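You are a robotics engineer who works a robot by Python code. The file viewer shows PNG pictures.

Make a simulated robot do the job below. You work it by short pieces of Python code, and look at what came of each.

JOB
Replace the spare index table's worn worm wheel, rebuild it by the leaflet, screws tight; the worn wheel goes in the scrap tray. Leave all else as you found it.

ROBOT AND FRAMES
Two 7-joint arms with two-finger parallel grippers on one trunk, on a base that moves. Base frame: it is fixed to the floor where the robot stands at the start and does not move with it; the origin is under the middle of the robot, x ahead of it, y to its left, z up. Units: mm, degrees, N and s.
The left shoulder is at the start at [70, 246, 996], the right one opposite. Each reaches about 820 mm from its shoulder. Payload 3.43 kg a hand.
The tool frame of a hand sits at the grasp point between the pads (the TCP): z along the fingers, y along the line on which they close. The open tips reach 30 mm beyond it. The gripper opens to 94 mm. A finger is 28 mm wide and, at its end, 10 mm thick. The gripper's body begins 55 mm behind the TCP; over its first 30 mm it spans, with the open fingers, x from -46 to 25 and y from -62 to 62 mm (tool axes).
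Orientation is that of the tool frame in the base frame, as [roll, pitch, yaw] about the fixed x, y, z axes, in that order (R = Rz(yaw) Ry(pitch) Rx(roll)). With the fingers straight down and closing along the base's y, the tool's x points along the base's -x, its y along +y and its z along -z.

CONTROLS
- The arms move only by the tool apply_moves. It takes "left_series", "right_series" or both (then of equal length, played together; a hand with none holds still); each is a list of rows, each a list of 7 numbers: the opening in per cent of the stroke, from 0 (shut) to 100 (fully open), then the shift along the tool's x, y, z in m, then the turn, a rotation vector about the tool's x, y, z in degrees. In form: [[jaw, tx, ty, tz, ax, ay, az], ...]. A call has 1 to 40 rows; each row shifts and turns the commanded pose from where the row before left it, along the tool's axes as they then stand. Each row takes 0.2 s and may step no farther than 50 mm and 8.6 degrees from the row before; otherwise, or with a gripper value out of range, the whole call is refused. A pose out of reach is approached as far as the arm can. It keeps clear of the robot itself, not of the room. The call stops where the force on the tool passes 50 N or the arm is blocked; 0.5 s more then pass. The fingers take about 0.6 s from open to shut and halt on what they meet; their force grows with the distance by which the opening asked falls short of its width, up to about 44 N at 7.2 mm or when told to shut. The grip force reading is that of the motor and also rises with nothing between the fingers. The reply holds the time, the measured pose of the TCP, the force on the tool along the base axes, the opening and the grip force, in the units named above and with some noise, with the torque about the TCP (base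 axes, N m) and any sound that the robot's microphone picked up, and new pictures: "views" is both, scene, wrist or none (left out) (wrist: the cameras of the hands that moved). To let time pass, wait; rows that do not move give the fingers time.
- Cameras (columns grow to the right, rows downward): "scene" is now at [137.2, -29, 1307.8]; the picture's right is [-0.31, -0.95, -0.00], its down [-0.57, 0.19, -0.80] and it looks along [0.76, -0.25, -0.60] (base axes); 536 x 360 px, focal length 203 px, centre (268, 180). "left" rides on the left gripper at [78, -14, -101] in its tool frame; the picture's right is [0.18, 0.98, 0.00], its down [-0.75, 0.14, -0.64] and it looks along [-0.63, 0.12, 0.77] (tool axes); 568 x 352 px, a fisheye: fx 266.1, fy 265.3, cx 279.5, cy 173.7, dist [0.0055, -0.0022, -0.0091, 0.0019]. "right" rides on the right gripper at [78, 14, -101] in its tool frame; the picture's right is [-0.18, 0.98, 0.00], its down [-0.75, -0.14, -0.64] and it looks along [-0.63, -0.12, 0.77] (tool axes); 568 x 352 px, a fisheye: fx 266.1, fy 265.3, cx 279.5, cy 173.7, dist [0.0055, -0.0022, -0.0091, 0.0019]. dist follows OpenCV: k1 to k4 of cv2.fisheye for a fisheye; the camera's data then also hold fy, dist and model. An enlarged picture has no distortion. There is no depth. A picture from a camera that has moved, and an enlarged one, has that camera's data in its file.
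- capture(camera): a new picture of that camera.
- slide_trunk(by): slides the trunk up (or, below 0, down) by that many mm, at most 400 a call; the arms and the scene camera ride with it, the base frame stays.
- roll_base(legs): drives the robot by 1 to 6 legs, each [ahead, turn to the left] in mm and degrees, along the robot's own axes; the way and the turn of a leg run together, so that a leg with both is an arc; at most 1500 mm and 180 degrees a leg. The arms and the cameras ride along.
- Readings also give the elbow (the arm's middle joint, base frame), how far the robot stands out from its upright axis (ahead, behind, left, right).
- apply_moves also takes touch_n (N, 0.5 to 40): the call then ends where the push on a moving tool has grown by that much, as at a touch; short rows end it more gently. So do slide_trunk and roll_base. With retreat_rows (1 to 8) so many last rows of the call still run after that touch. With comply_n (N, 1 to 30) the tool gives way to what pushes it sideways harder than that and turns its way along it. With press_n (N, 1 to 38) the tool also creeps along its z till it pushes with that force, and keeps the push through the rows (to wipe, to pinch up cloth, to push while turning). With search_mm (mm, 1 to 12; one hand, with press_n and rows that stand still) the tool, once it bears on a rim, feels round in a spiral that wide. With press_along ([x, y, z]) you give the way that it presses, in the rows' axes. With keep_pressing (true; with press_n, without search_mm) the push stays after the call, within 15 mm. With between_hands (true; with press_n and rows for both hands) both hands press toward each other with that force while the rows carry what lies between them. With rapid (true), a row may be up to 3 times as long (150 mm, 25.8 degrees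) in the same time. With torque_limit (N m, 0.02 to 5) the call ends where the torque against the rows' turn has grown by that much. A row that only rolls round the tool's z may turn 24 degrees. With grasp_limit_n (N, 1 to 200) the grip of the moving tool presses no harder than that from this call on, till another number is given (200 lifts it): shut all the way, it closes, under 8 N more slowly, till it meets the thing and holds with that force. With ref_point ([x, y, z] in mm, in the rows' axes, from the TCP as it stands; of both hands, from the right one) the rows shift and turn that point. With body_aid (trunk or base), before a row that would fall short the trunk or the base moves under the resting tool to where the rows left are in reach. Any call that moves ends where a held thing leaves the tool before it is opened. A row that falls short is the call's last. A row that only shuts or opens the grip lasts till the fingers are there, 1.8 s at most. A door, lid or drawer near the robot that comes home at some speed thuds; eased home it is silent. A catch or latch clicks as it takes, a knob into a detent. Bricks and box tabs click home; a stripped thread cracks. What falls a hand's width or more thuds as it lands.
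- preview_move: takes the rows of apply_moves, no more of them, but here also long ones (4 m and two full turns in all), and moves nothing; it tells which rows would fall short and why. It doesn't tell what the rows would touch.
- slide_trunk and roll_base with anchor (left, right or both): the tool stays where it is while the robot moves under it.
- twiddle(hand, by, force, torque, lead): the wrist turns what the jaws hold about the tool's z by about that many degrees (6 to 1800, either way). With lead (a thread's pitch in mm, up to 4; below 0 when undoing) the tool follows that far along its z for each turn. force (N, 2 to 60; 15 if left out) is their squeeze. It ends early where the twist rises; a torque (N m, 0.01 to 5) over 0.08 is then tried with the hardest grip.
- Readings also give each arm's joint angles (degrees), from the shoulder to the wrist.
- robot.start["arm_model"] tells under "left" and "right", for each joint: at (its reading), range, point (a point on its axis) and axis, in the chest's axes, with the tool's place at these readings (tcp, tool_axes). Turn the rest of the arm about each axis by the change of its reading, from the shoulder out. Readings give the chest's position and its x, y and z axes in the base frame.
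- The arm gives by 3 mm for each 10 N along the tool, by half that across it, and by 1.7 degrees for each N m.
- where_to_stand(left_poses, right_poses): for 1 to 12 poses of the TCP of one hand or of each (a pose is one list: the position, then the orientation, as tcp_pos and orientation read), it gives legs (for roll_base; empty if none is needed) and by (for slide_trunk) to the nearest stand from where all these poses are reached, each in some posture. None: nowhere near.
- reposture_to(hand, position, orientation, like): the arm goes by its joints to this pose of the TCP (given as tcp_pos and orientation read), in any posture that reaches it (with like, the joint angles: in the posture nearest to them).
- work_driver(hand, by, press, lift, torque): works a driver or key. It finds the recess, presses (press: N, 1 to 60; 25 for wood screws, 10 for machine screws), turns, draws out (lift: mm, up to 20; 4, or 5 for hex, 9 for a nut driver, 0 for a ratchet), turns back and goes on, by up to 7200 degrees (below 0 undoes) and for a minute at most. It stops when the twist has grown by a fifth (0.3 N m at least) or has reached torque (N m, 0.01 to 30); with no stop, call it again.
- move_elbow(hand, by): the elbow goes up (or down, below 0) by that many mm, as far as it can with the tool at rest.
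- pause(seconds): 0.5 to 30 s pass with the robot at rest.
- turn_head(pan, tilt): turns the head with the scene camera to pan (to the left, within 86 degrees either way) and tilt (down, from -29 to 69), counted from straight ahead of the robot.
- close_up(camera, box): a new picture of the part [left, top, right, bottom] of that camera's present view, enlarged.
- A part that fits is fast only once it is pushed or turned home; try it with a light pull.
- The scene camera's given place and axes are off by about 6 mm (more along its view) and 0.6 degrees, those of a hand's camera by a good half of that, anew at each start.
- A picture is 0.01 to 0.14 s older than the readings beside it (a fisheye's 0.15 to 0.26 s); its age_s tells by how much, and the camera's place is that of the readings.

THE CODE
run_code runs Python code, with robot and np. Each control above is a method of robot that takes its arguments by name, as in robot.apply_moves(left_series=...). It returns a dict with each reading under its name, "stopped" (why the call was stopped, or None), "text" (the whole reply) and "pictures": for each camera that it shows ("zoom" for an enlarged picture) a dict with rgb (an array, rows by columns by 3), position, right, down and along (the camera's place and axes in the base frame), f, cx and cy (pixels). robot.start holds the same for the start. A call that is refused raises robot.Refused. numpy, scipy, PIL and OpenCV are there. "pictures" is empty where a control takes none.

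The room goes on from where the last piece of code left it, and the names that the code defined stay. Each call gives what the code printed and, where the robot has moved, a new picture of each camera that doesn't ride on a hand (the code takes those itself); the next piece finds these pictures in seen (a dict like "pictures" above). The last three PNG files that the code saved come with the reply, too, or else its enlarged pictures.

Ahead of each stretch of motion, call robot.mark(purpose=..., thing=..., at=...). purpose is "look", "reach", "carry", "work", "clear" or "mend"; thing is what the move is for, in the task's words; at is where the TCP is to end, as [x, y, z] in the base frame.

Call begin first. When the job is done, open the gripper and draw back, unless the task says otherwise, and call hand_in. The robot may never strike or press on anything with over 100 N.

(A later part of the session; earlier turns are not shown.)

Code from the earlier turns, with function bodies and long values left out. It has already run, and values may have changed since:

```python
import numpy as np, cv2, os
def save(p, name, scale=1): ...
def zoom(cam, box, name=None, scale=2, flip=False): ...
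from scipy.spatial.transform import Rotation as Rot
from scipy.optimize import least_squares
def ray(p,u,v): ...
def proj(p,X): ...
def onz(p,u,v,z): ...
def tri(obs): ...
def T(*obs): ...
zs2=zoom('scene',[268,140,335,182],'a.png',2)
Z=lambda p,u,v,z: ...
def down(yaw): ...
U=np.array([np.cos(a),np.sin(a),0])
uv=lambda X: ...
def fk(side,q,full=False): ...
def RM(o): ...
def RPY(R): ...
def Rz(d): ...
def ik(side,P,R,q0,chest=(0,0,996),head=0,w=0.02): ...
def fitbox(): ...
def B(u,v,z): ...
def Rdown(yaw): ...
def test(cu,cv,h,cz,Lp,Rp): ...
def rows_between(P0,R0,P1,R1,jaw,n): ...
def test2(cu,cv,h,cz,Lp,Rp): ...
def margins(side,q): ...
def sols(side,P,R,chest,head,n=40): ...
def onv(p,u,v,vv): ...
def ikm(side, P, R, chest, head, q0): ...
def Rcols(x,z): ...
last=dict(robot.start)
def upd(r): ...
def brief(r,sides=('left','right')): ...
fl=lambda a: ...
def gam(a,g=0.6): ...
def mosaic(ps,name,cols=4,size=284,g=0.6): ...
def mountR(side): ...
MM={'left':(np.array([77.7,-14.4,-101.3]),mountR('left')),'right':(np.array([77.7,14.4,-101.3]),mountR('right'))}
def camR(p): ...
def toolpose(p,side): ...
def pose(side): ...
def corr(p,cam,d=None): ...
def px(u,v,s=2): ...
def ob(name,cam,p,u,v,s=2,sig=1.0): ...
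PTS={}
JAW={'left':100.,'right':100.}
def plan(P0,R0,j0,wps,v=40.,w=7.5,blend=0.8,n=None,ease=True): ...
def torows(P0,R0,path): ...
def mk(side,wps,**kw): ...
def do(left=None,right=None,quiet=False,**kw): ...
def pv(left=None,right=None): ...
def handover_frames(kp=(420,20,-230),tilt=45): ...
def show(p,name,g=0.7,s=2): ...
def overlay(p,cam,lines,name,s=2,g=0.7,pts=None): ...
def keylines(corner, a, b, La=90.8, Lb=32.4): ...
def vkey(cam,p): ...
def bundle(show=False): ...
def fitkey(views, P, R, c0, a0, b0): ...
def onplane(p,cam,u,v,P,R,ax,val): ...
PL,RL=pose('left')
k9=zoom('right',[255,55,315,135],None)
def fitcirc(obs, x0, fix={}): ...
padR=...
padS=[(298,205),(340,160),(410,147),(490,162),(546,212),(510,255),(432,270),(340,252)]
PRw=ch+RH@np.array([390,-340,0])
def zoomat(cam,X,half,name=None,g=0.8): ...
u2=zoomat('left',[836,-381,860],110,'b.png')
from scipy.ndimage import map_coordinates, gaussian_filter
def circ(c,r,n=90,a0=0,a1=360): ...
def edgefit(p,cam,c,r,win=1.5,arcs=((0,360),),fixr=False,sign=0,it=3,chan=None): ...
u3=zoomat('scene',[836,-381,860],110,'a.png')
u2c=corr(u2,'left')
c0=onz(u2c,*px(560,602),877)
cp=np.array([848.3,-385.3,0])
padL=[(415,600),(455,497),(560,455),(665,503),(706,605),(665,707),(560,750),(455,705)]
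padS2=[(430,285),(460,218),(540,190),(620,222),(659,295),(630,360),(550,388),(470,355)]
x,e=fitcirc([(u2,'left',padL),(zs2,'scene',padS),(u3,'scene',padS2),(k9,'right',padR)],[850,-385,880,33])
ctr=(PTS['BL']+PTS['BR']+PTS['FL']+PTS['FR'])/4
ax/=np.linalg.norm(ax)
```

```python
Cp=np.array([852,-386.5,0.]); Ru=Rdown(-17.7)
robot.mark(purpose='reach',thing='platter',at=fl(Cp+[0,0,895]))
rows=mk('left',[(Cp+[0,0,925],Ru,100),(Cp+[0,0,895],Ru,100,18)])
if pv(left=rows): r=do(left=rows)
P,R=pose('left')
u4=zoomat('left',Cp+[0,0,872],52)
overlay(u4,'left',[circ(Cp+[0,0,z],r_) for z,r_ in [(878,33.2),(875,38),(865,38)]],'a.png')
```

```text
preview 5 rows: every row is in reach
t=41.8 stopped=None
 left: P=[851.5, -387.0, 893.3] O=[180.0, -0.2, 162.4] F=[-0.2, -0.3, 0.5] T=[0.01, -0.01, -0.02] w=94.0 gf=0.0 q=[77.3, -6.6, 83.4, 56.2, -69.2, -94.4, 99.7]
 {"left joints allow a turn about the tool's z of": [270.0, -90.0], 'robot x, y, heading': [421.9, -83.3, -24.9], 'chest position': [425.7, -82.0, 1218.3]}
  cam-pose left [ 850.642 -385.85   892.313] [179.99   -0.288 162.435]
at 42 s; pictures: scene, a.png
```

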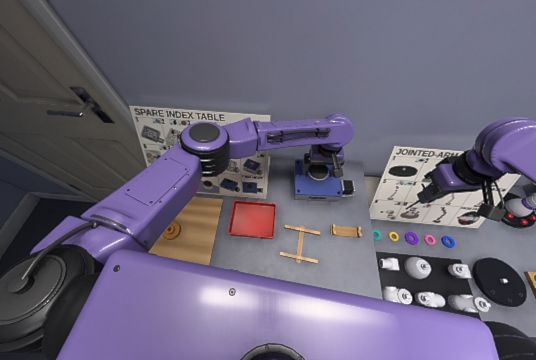

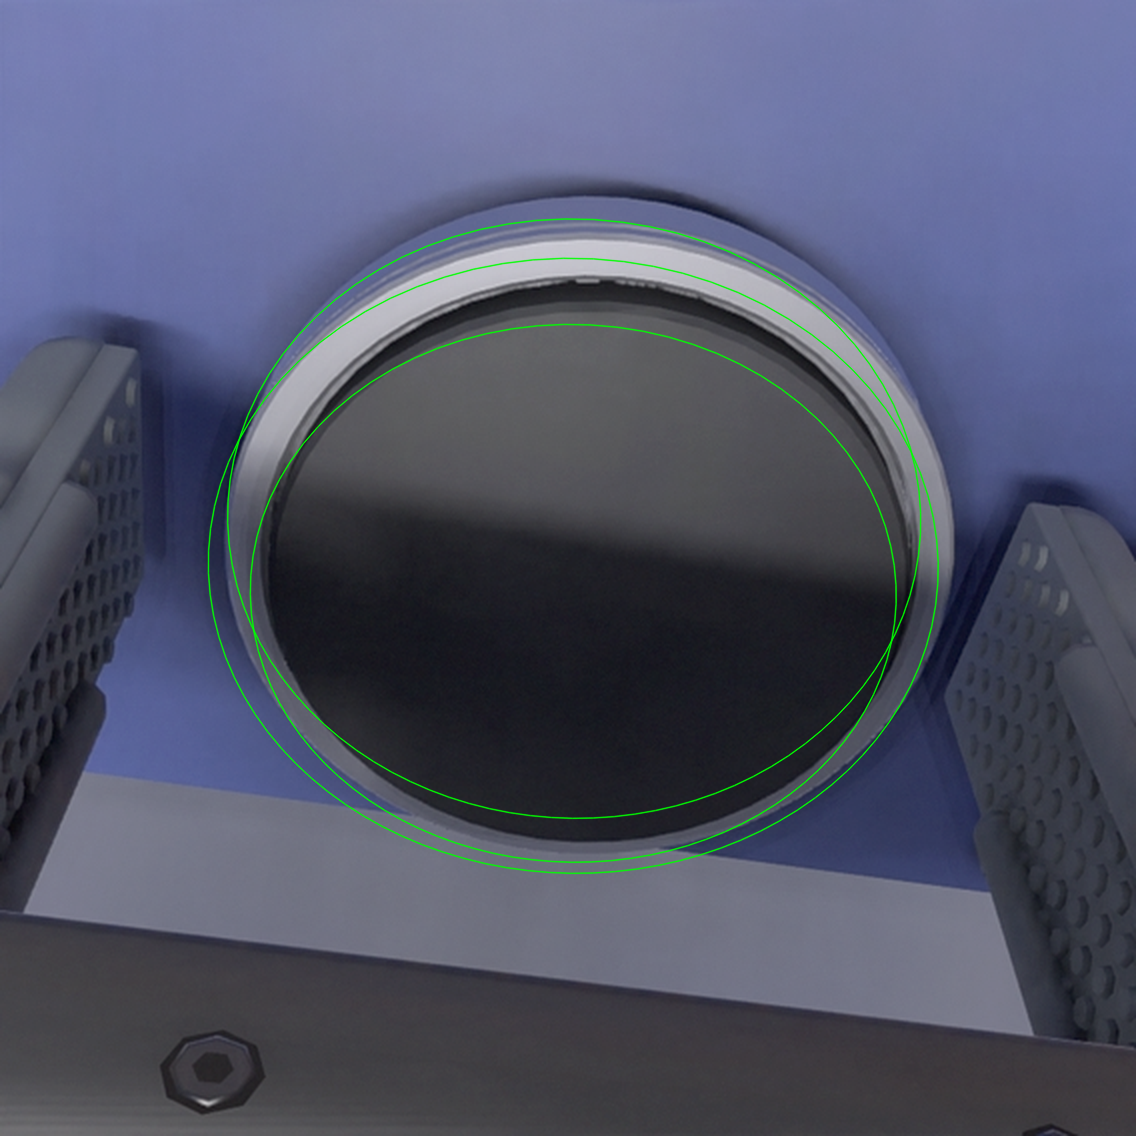

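```python
def repose(p,side,P,R):
    m,M=MM[side]; q=dict(p); q['position']=np.array(P)+R@m; q['right'],q['down'],q['along']=(R@M).T; return q
def meas(side):
    P,R=pose(side); P2=np.array(last[side+'_tcp_pos']); R2=RM(last[side+'_orientation'])
    return (P+P2)/2,Rot.from_matrix(np.array([R,R2])).mean().as_matrix()
CMD={s:meas(s) for s in ('left','right')}
CMD['right']=(CMD['right'][0]*0.5+PRw*0.5,CMD['right'][1])
P,R=CMD['left']; u4r=repose(u4,'left',P,R)
padL4=[(270,575),(310,445),(420,345),(590,302),(760,355),(870,465),(906,590),(860,715),(740,810),(590,842),(440,808),(320,712)]
for r_ in (32.5,33,33.5): print(fitcirc([(u4r,'left',padL4)],[850,-385,878,33],{'r':r_}))
print(fitcirc([(u4r,'left',padL4),(repose(u2,'left',np.array([855,-384,990.5]),toolpose(u2,'left')[1]),'left',padL)],[850,-385,878,33]))
for z in (873,876): 
    x,e=fitcirc([(u4r,'left',padL4)],[850,-385,878,33],{'z':z}); print(edgefit(u4r,'left',x[:3],x[3],win=0.6,arcs=((-100,60),),sign=1))
print(P,RPY(R))
```

```text
(array([ 850.77 , -385.307,  877.653,   32.5  ]), np.float64(0.59))
(array([ 852.022, -385.467,  875.787,   33.   ]), np.float64(0.6))
(array([ 853.275, -385.627,  873.92 ,   33.5  ]), np.float64(0.61))
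(array([ 853.186, -386.308,  874.033,   33.503]), np.float64(1.12))
(array([ 853.64 , -385.594,  873.   ]), np.float64(34.142750777350784), 0.02891959246721143, 51)
(array([ 851.63, -385.34,  876.  ]), np.float64(33.33176879616709), 0.02849235322721455, 51)
[ 851.071 -386.425  892.807] [179.995  -0.244 162.418]
at 42 s; pictures: none, as the robot has not moved
```

```python
def mk(side,wps,**kw):
    P0,R0=CMD[side]; return torows(P0,R0,plan(P0,R0,JAW[side],wps,**kw))
def adv(P,R,rows):
    for x in rows: P=P+R@np.array(x[1:4])*1000; R=R@Rot.from_rotvec(np.radians(x[4:7])).as_matrix()
    return P,R
def do(left=None,right=None,quiet=False,**kw):
    a={}
    if left and right:
        n=max(len(left),len(right)); left=left+[[left[-1][0],0,0,0,0,0,0]]*(n-len(left)); right=right+[[right[-1][0],0,0,0,0,0,0]]*(n-len(right))
    if left: a['left_series']=left
    if right: a['right_series']=right
    r=upd(robot.apply_moves(**a,**kw)); sd=[s for s in ('left','right') if s+'_series' in a]
    if not quiet: brief(r,sd)
    for s in sd:
        JAW[s]=a[s+'_series'][-1][0]; Pm,Rm=meas(s)
        if r['stopped'] or 'press_n' in kw or 'comply_n' in kw or 'ref_point' in kw: CMD[s]=(Pm,Rm); tag='(reset)'
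        else: CMD[s]=adv(*CMD[s],a[s+'_series']); tag=''
        if not quiet: print('  ',s,'cmd',CMD[s][0].round(1),RPY(CMD[s][1]).round(1),'meas-cmd',(Pm-CMD[s][0]).round(1),np.degrees(Rot.from_matrix(Rm@CMD[s][1].T).as_rotvec()).round(2),tag)
    return r
def hold(side,n=2): return [[JAW[side],0,0,0,0,0,0]]*n
np.set_printoptions(precision=2)
UNIT0={k:PTS[k].copy() for k in ('FL','FR','BL','BR')}
r=do(left=[[92,0.0,0.0012,0,0,0,0],[0,0,0,0,0,0,0]])
u5=zoom('left',[170,10,400,215]); show(u5,'a.png')
P,R=CMD['left']; Pgrip0=(P.copy(),R.copy())
robot.mark(purpose='work',thing='index table',at=fl(P-45*U))
if r['left_grip_width']>70:
    r=do(left=mk('left',[(P-45*U,R,0,4)],blend=1),touch_n=25); print(r['text'][-300:])
```

```text
t=43.2 stopped=None
 left: P=[850.7, -384.8, 893.7] O=[-179.9, -0.1, 162.3] F=[-0.1, -1.3, 0.4] T=[0.0, -0.03, 0.02] w=76.2 gf=44.4 q=[77.5, -6.1, 83.3, 56.9, -69.2, -94.3, 99.9]
 {"left joints allow a turn about the tool's z of": [270.0, -90.0], 'robot x, y, heading': [421.9, -83.3, -24.9], 'chest position': [425.6, -82.2, 1218.3]}
   left cmd [ 851.4 -385.3  892.8] [180.   -0.2 162.4] meas-cmd [-0.4 -0.5  1.1] [-0.12 -0.05 -0.1 ] 
t=46.3 stopped=None
 left: P=[823.2, -369.8, 893.4] O=[179.8, 1.1, 162.8] F=[21.4, -3.4, 3.7] T=[-0.07, -0.45, 0.01] w=75.6 gf=39.6 q=[79.6, -1.9, 80.7, 69.8, -70.3, -93.5, 109.1]
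 {"left joints allow a turn about the tool's z of": [280.0, -90.0], 'robot x, y, heading': [422.0, -83.3, -24.9], 'chest position': [429.1, -82.4, 1215.5]}
   left cmd [ 809.1 -369.9  892.8] [180.   -0.2 162.4] meas-cmd [13.7  0.   1. ] [-0.17 -1.35  0.36] 
0.0, -90.0]
trunk travel left (down, up): [-797.0, 43.0]
robot x, y, heading: [422.0, -83.3, -24.9]
stands out: [532.0, 272.0, 309.0, 601.0]
chest position: [429.1, -82.4, 1215.5]
chest axes: [[0.9081, -0.4188, -0.0033], [0.4188, 0.9081, -0.0009], [0.0034, -0.0006, 1.0]]
head pan, tilt: [10.1, 62.1]
at 46 s; pictures: scene, a.png
```

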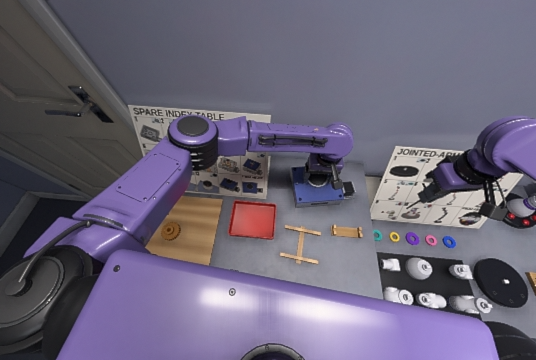

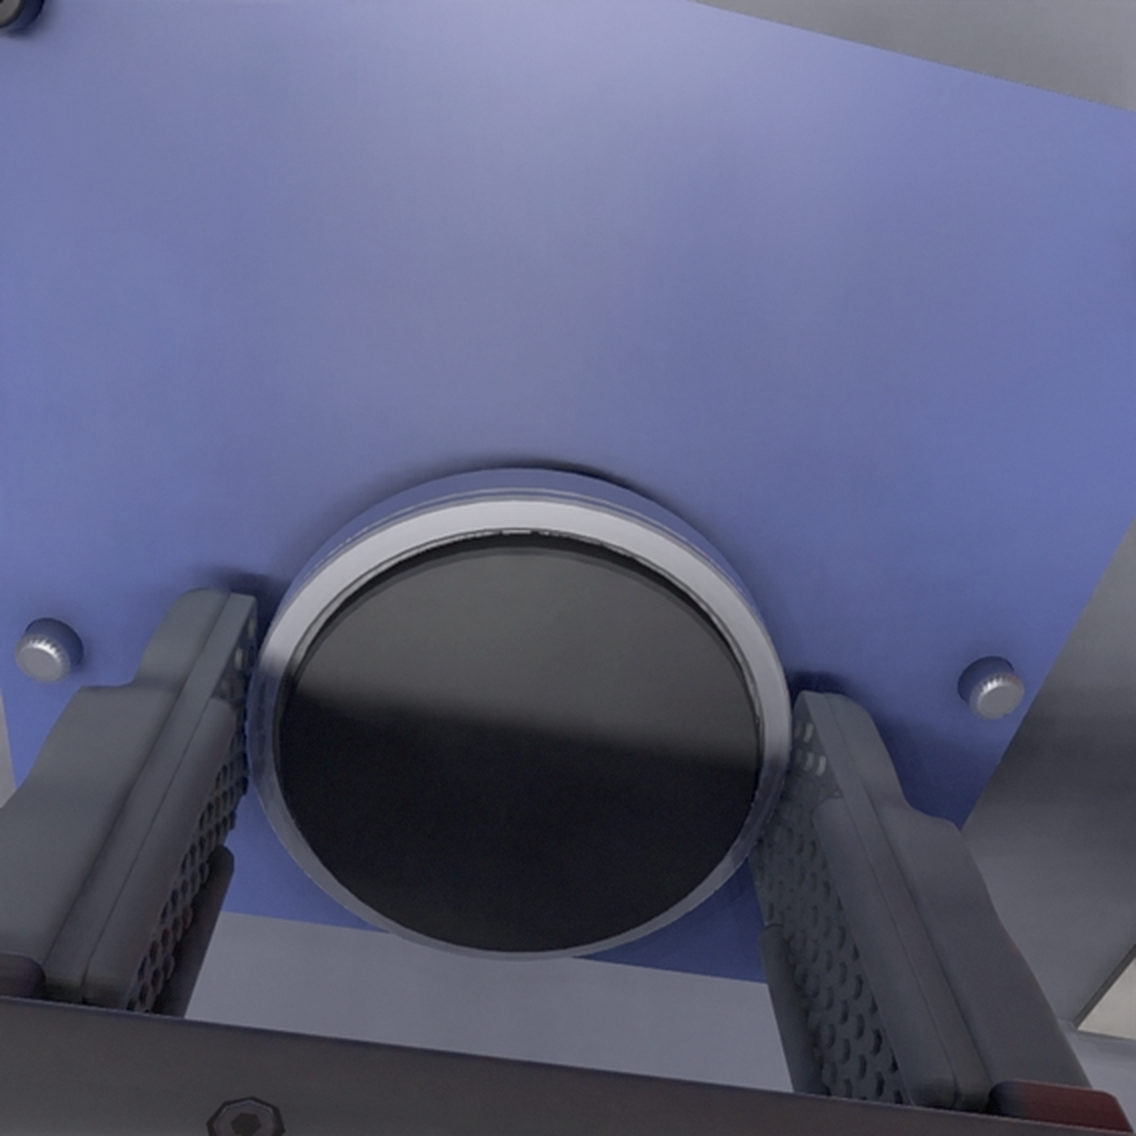

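```python
u6=zoomat('scene',[810,-365,860],135,'a.png')
u7=zoom('left',[130,0,440,215]); show(u7,'b.png')
print(r['text'])
```

```text
time_s: 46.3
left_tcp_pos: [823.2, -369.8, 893.4]
left_orientation: [179.8, 1.1, 162.8]
left_ft_force: [21.4, -3.4, 3.7]
left_torque: [-0.07, -0.45, 0.01]
left_grip_width: 75.6
left_grip_force: 39.6
left_joint angles: [79.6, -1.9, 80.7, 69.8, -70.3, -93.5, 109.1]
left_elbow: [831.3, -40.1, 1158.3]
right_tcp_pos: [639.6, -554.7, 1039.2]
right_orientation: [-179.6, -0.2, 169.9]
right_ft_force: [0.1, -0.5, -0.6]
right_torque: [0.02, 0.02, 0.01]
right_grip_width: 4.3
right_grip_force: 44.3
right_joint angles: [126.8, 86.3, 55.3, 127.0, -51.6, -110.1, 60.8]
right_elbow: [304.7, -613.4, 1228.9]
left joints allow a turn about the tool's z of: [280.0, -90.0]
trunk travel left (down, up): [-797.0, 43.0]
robot x, y, heading: [422.0, -83.3, -24.9]
stands out: [532.0, 272.0, 309.0, 601.0]
chest position: [429.1, -82.4, 1215.5]
chest axes: [[0.9081, -0.4188, -0.0033], [0.4188, 0.9081, -0.0009], [0.0034, -0.0006, 1.0]]
head pan, tilt: [10.1, 62.1]
at 46 s; pictures: a.png, b.png
```

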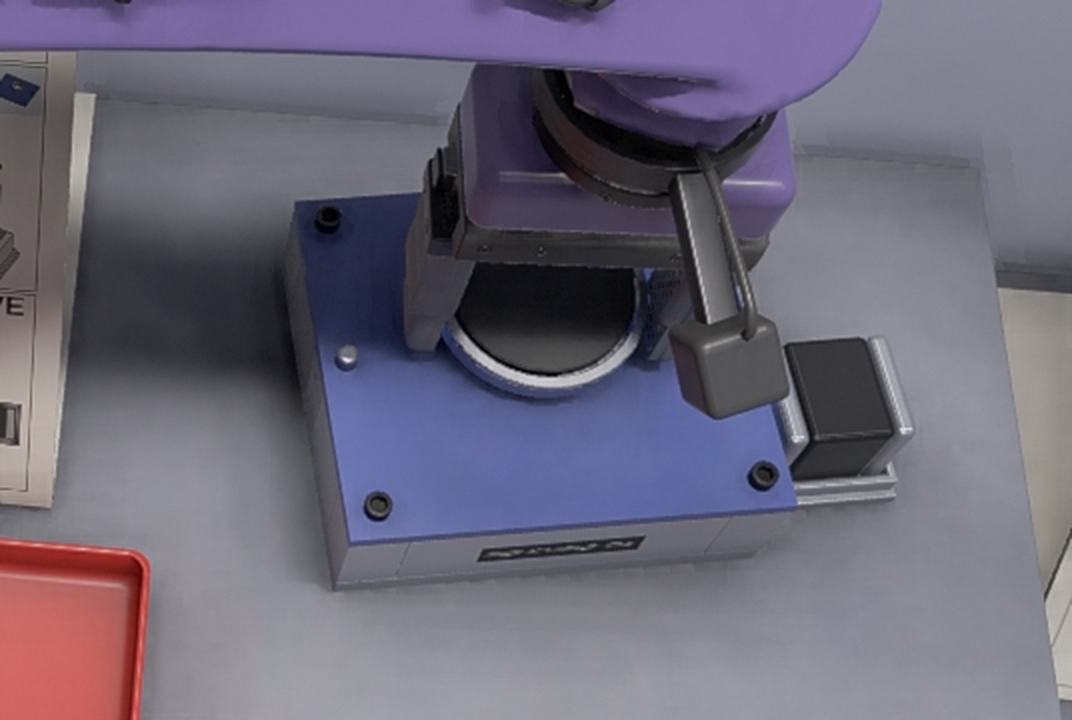

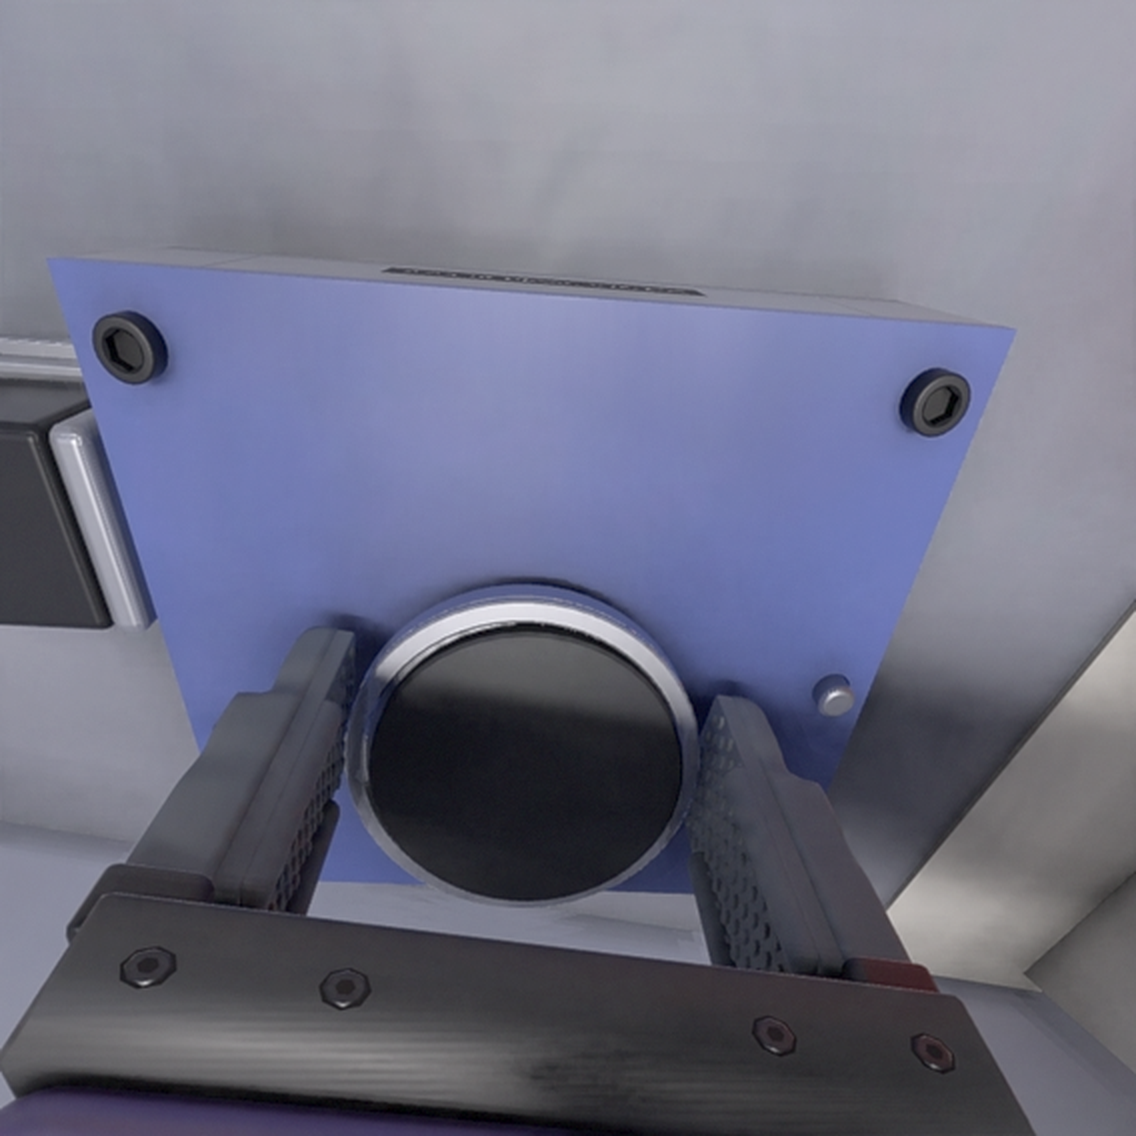

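```python
LOC={'FR':(-59,-69),'FL':(-59,69),'BL':(59,69),'BR':(59,-69),'C':(15,0),'dL':(0,69),'dR':(20,-69)}
def unitfit(pts):
    def f(x): return np.concatenate([(x[:2]+Rz(x[2])[:2,:2]@np.array(LOC[k]))-np.array(v)[:2] for k,v in pts.items()])
    s=least_squares(f,[830,-380,-17]); return s.x,np.abs(s.fun).max().round(2)
def upt(x,k,z): return np.r_[x[:2]+Rz(x[2])[:2,:2]@np.array(LOC[k] if isinstance(k,str) else k),z]
X0u,_=unitfit(UNIT0); print(X0u,_)
P,R=meas('left'); pc=corr(repose(u7,'left',P,R),'left')
pts={k:onz(pc,*px(u,v),857.5) for k,(u,v) in dict(FR=(125,349),FL=(937,404),dL=(837,700)).items()}
Xu,e=unitfit(pts); print(Xu,e,{k:uv(upt(Xu,k,858)).round(1) for k in LOC})
print(RL.T@np.zeros(3), R.T@(upt(Xu,'C',870)-P))
```

```text
[ 837.62 -381.72  -17.75] 0.15
[ 818.46 -369.56   -9.55] 1.04 {'FR': array([ 850. , -145.9,  858. ]), 'FL': array([825. , -10.2, 858. ]), 'BL': array([941. ,  11.2, 858. ]), 'BR': array([ 966. , -124.5,  858. ]), 'C': array([910.3, -64.6, 858. ]), 'dL': array([883. ,   0.5, 858. ]), 'dR': array([ 927.7, -131.6,  858. ])}
[0. 0. 0.] [-10.09   0.9   24.04]
at 46 s; pictures: none, as the robot has not moved
```

```python
u8=zoom('left',[170,10,400,215]); show(u8,'a.png')
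I3=Rdown(0); O3=np.zeros(3)
def tf(p,side): return repose(p,side,O3,I3)   # hand frame: X ahead (away from camera), Y left, Z up, origin TCP
for pic in (u5,u8):
    for z in (-17,):
        print(edgefit(tf(pic,'left'),'left',[3 if pic is u8 else 0,0,z],33.3,win=5,arcs=((-80,80),),sign=1,it=6))
```

```text
(array([  0.32,  -0.06, -17.  ]), np.float64(33.186971840608244), 0.035304416383343806, 54)
(array([ -3.49,   0.29, -17.  ]), np.float64(38.370832614591), 0.2815728809489322, 36)
at 46 s; pictures: a.png
```

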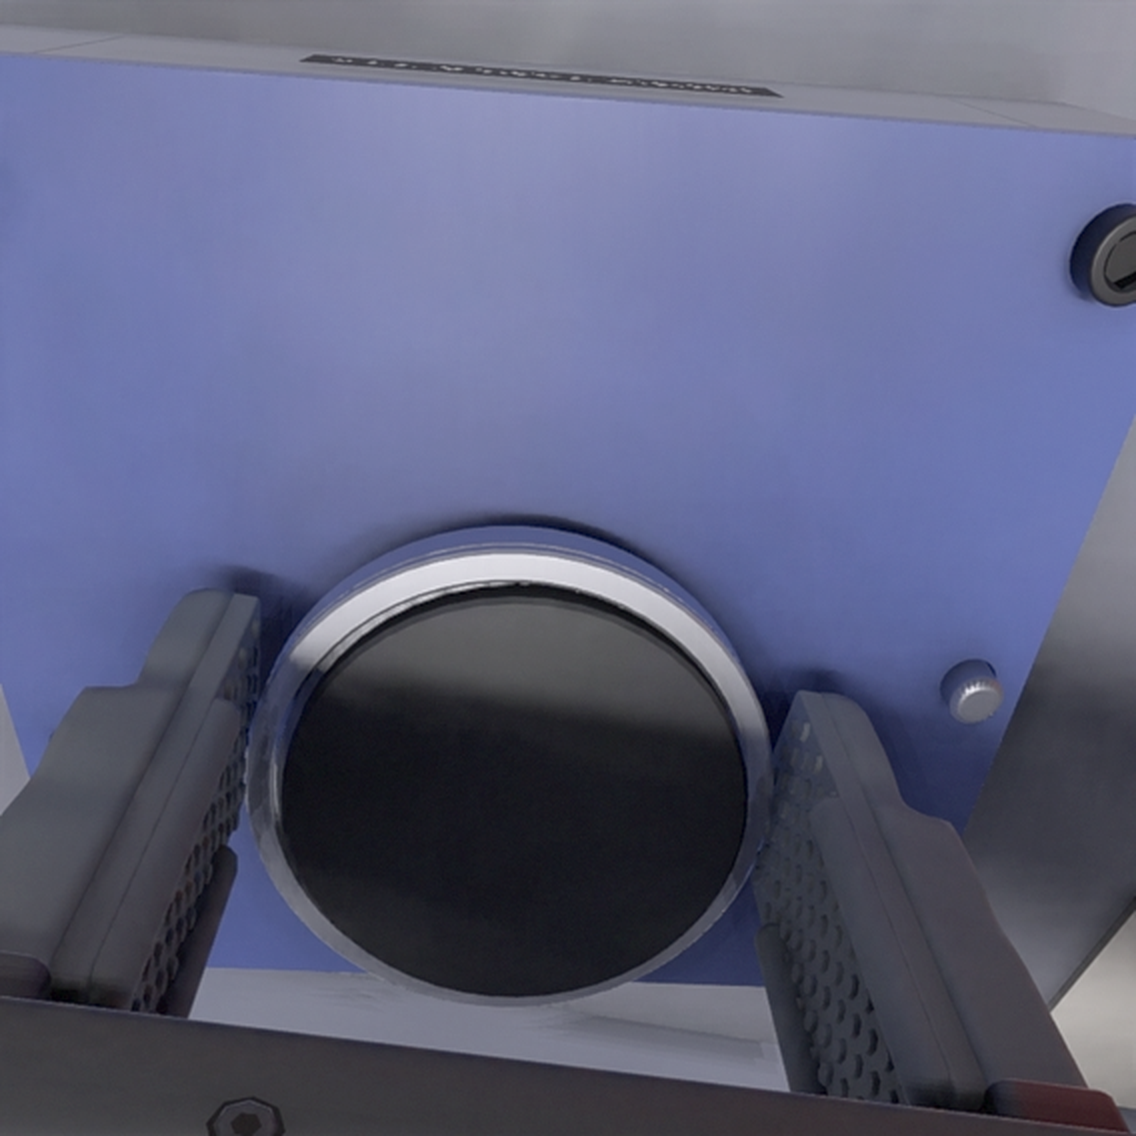

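```python
Cp=upt(Xu,'C',0); P,R=CMD['left']; Pm,Rm=meas('left')
robot.mark(purpose='mend',thing='platter',at=fl(Cp+[0,0,893]))
Pun=np.array([Pm[0]-0.5,Pm[1],P[2]])
rows=torows(P,R,plan(P,R,0,[(Pun,R,0,5)],ease=False))
rows+=[[100,0,0,0,0,0,0]]*2
rows+=torows(Pun,R,plan(Pun,R,100,[(Cp+[0,0,893],Ru,100,5)],ease=False))
r=do(left=rows)
u8=zoom('left',[170,10,400,215]); show(u8,'a.png')
print(edgefit(tf(u8,'left'),'left',[0,0,-17],33.3,win=2.5,arcs=((-80,80),),sign=1,it=6))
```

```text
t=48.6 stopped=None
 left: P=[833.4, -371.5, 894.9] O=[-179.7, 0.2, 162.1] F=[-0.2, 0.4, 0.1] T=[-0.01, -0.02, 0.0] w=93.5 gf=0.0 q=[79.3, -2.1, 81.0, 66.4, -68.9, -92.7, 104.5]
 {"left joints allow a turn about the tool's z of": [280.0, -70.0], 'robot x, y, heading': [421.9, -83.3, -24.9], 'chest position': [425.8, -81.0, 1214.8]}
   left cmd [ 833.3 -372.1  893. ] [180.    0.  162.3] meas-cmd [0.2 0.6 1.6] [-0.39 -0.03 -0.25] 
(array([  2.43,  -0.18, -17.  ]), np.float64(33.31669771080555), 0.02112548467299291, 47)
at 49 s; pictures: scene, a.png
```

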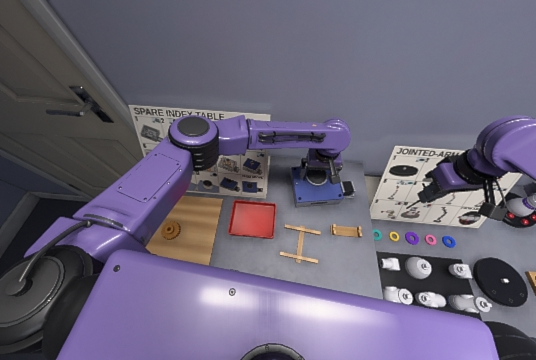

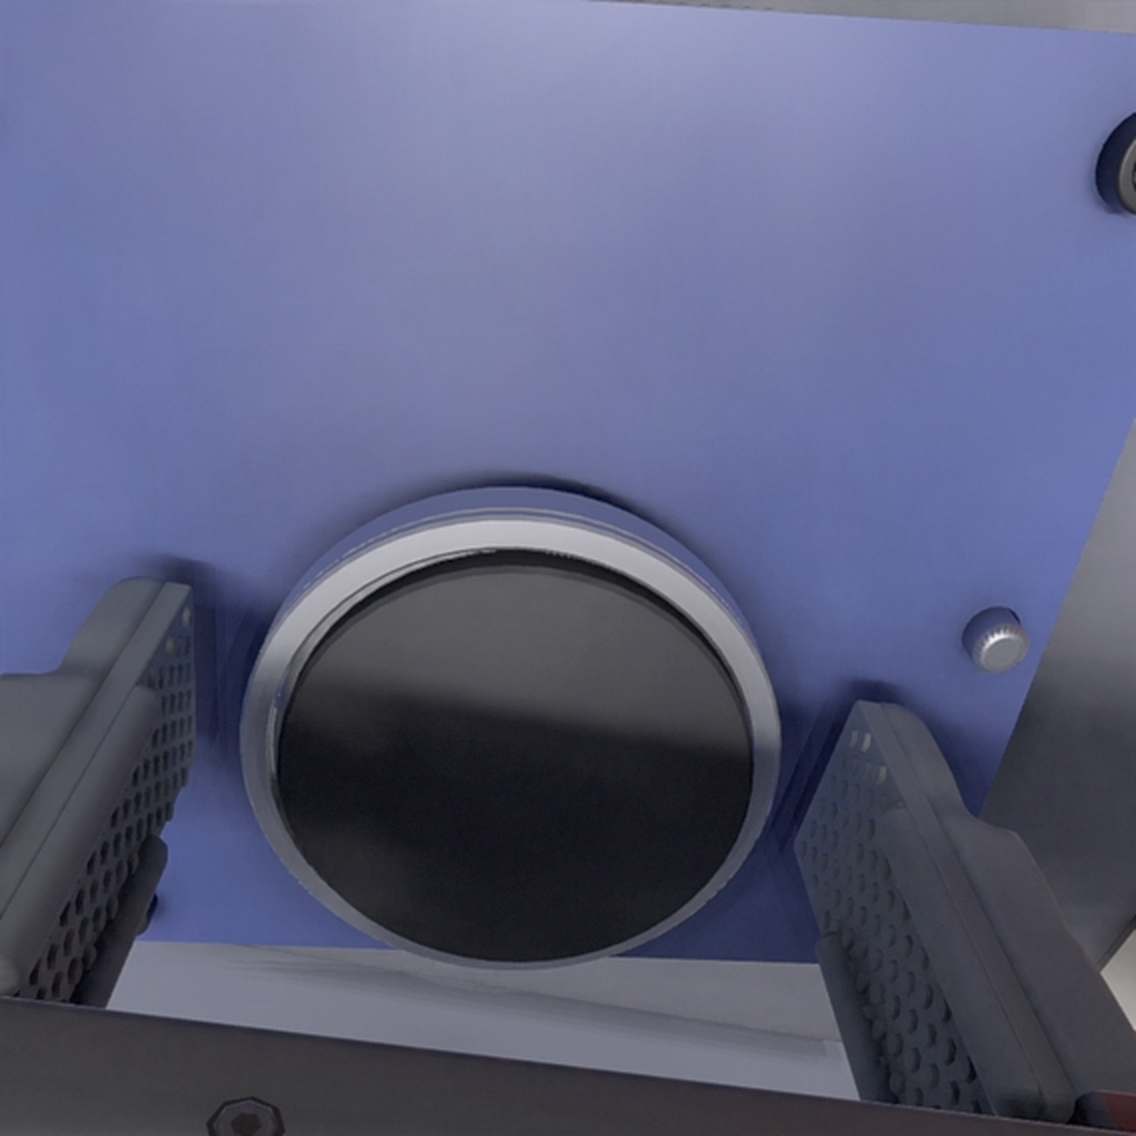

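```python
r=do(left=[[92,-0.0022,0,0,0,0,0],[0,0,0,0,0,0,0]],quiet=True); print(r['left_grip_width'],r['left_ft_force'])
P,R=CMD['left']; Pplat=(P.copy(),R.copy())
u9=zoom('left',[170,10,400,215]); print(edgefit(tf(u9,'left'),'left',[0,0,-17],33.3,win=2.5,arcs=((-80,80),),sign=1,it=6))
robot.mark(purpose='work',thing='platter',at=fl(P+[0,0,24]))
r=do(left=[[0,0,0,-0.003,0,0,0]]*8,touch_n=20)
u10=zoom('left',[130,0,440,215]); show(u10,'a.png')
print(edgefit(tf(u10,'left'),'left',[0,0,-17],33.3,win=2.5,arcs=((-80,80),),sign=1,it=6))
```

```text
75.6 [-1.8, 0.8, 0.4]
(array([ -0.58,   0.23, -17.  ]), np.float64(33.16557996000574), 0.028622392334316515, 48)
t=51.7 stopped=None
 left: P=[837.2, -371.9, 917.7] O=[-179.7, 0.1, 162.1] F=[0.0, 0.2, -1.3] T=[0.02, 0.0, 0.06] w=75.6 gf=44.0 q=[80.7, -1.7, 82.9, 67.2, -67.1, -95.6, 105.7]
 {"left joints allow a turn about the tool's z of": [280.0, -90.0], 'robot x, y, heading': [421.9, -83.3, -24.9], 'chest position': [425.2, -82.9, 1218.5]}
   left cmd [ 835.4 -372.7  917. ] [180.    0.  162.3] meas-cmd [2.  0.6 1.1] [-0.32  0.03 -0.18] 
(array([ -0.65,   0.19, -17.  ]), np.float64(33.161264129928405), 0.029964664286922016, 48)
at 52 s; pictures: scene, a.png
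```

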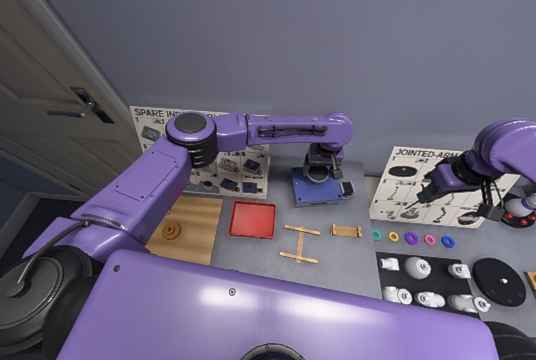

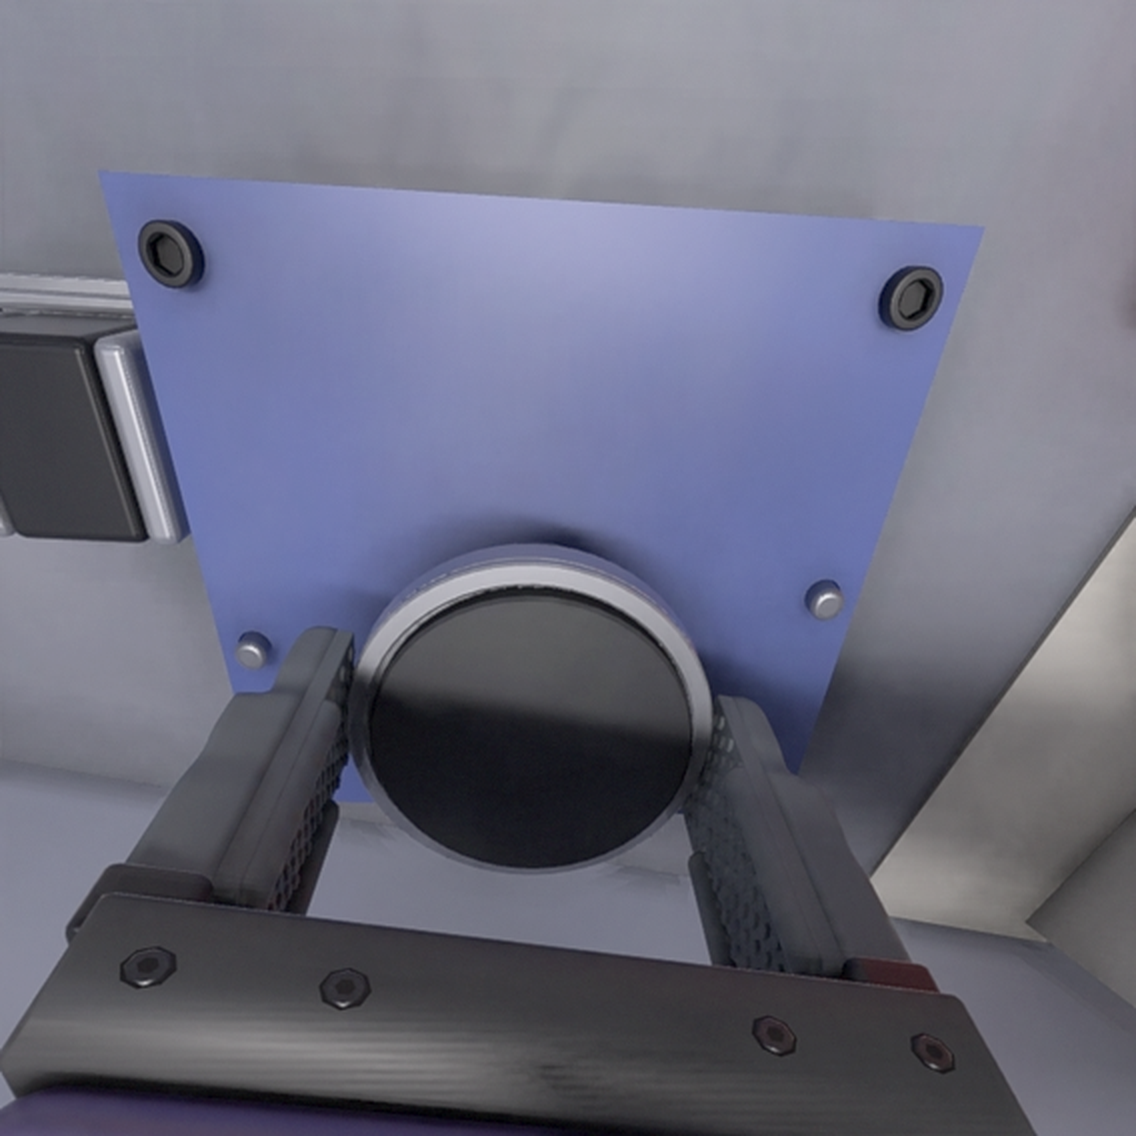

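```python
u11=zoomat('scene',[835,-372,870],60,'a.png')
p=robot.capture(camera='right')['pictures']['right']; save(p,'b.png',2); print(proj(p,[835,-372,870]))
u12=zoomat('scene',B(690,150,800),260,'c.png')
```

```text
[444.98 159.21]
at 52 s; pictures: a.png, b.png, c.png
```

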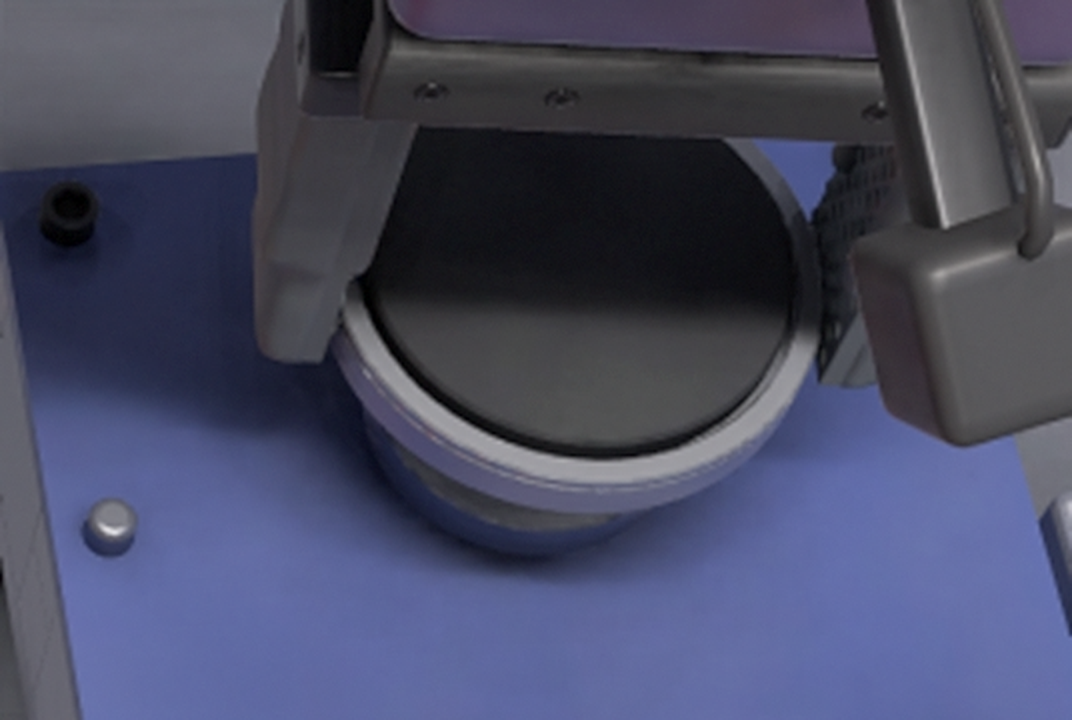

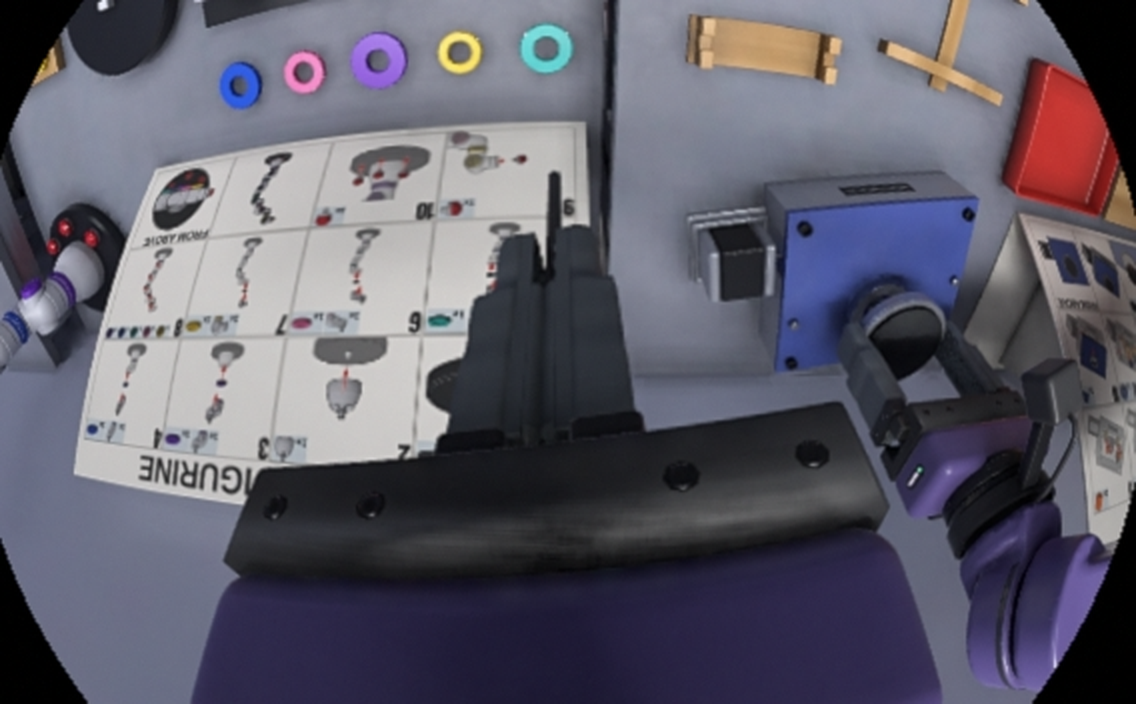

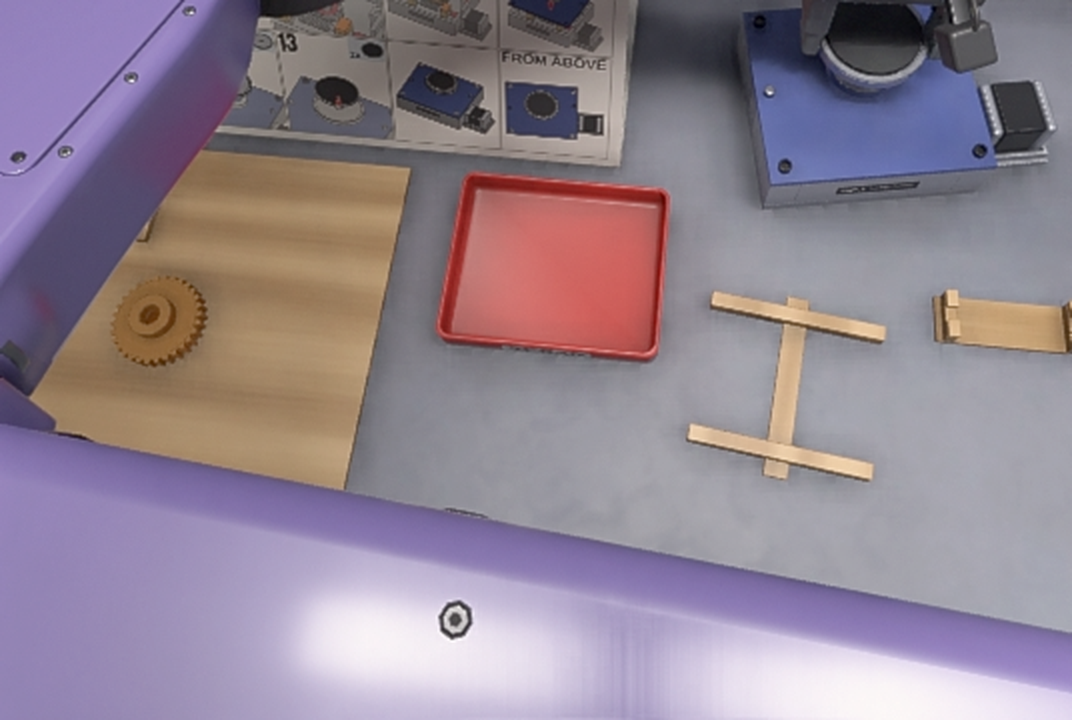

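```python
u13=zoomat('right',[835,-372,875],55,'a.png',g=0.6)
u12c=corr(u12,'scene')
print('board',[uv(onz(u12c,*px(u,v),806)) for u,v in [(411,169),(345,487)]])
print('tray',[uv(onz(u12c,*px(u,v),822)) for u,v in [(465,173),(671,188),(657,358),(438,340)]])
print('H',[uv(onz(u12c,*px(u,v),816)) for u,v in [(714,292),(886,327),(690,424),(873,463)]])
print('wheel',uv(onz(u12c,*px(150,315),830)))
P,R=CMD['left']; Pb=B(772,310,880)
rows=mk('left',[(P+[0,0,35],R,0,25),(B(800,230,930),Rdown(-15),0),(Pb,Rdown(-10),0,30)],v=36)
pv(left=rows); pv(left=rows+[[0,0,0,0.045,0,0,0]])
```

```text
board [array([819.72, 261.73, 806.  ]), array([598.56, 261.08, 806.  ])]
tray [array([813.87, 217.59, 822.  ]), array([815.86,  67.33, 822.  ]), array([694.4 ,  68.05, 822.  ]), array([692.95, 215.26, 822.  ])]
H [array([744.12,  32.14, 816.  ]), array([730.55, -85.86, 816.  ]), array([655.51,  43.31, 816.  ]), array([642.31, -74.84, 816.  ])]
wheel [690.17 408.74 830.  ]
preview 16 rows: every row is in reach
preview 17 rows: every row is in reach
at 52 s; pictures: scene, a.png
```

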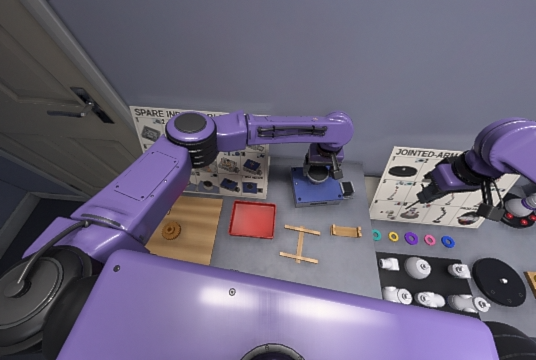

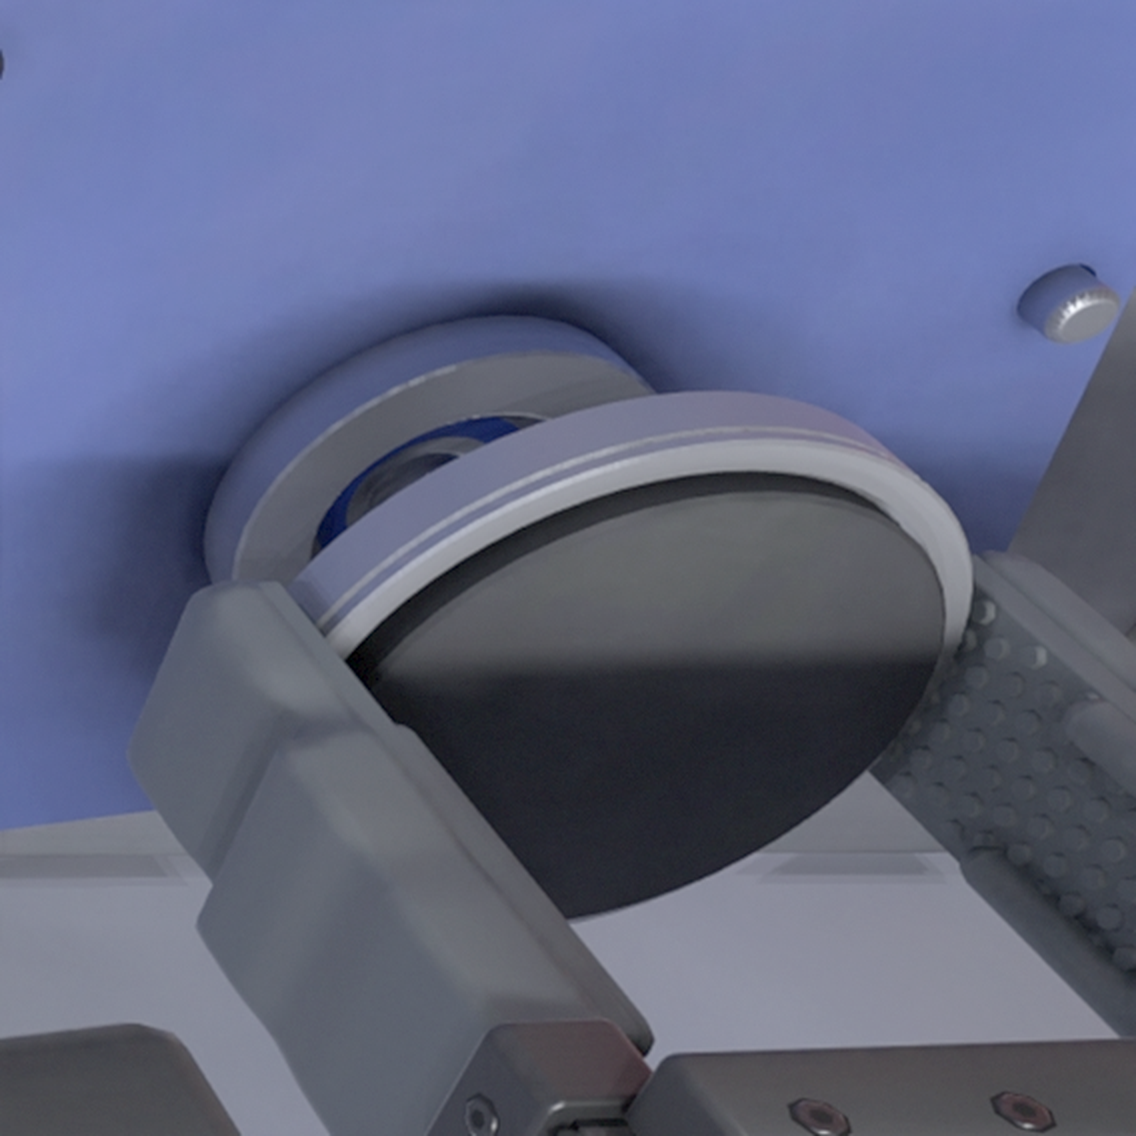

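```python
robot.mark(purpose='carry',thing='platter',at=fl(B(772,310,840)))
r=do(left=mk('left',[(P+[0,0,35],R,0,15)]),quiet=True); print(r['left_ft_force'],r['stopped'])
u13=zoomat('right',[835,-372,885],55,'a.png',g=0.6)
```

```text
[-0.6, -0.3, -0.9] None
at 53 s; pictures: scene, a.png
```

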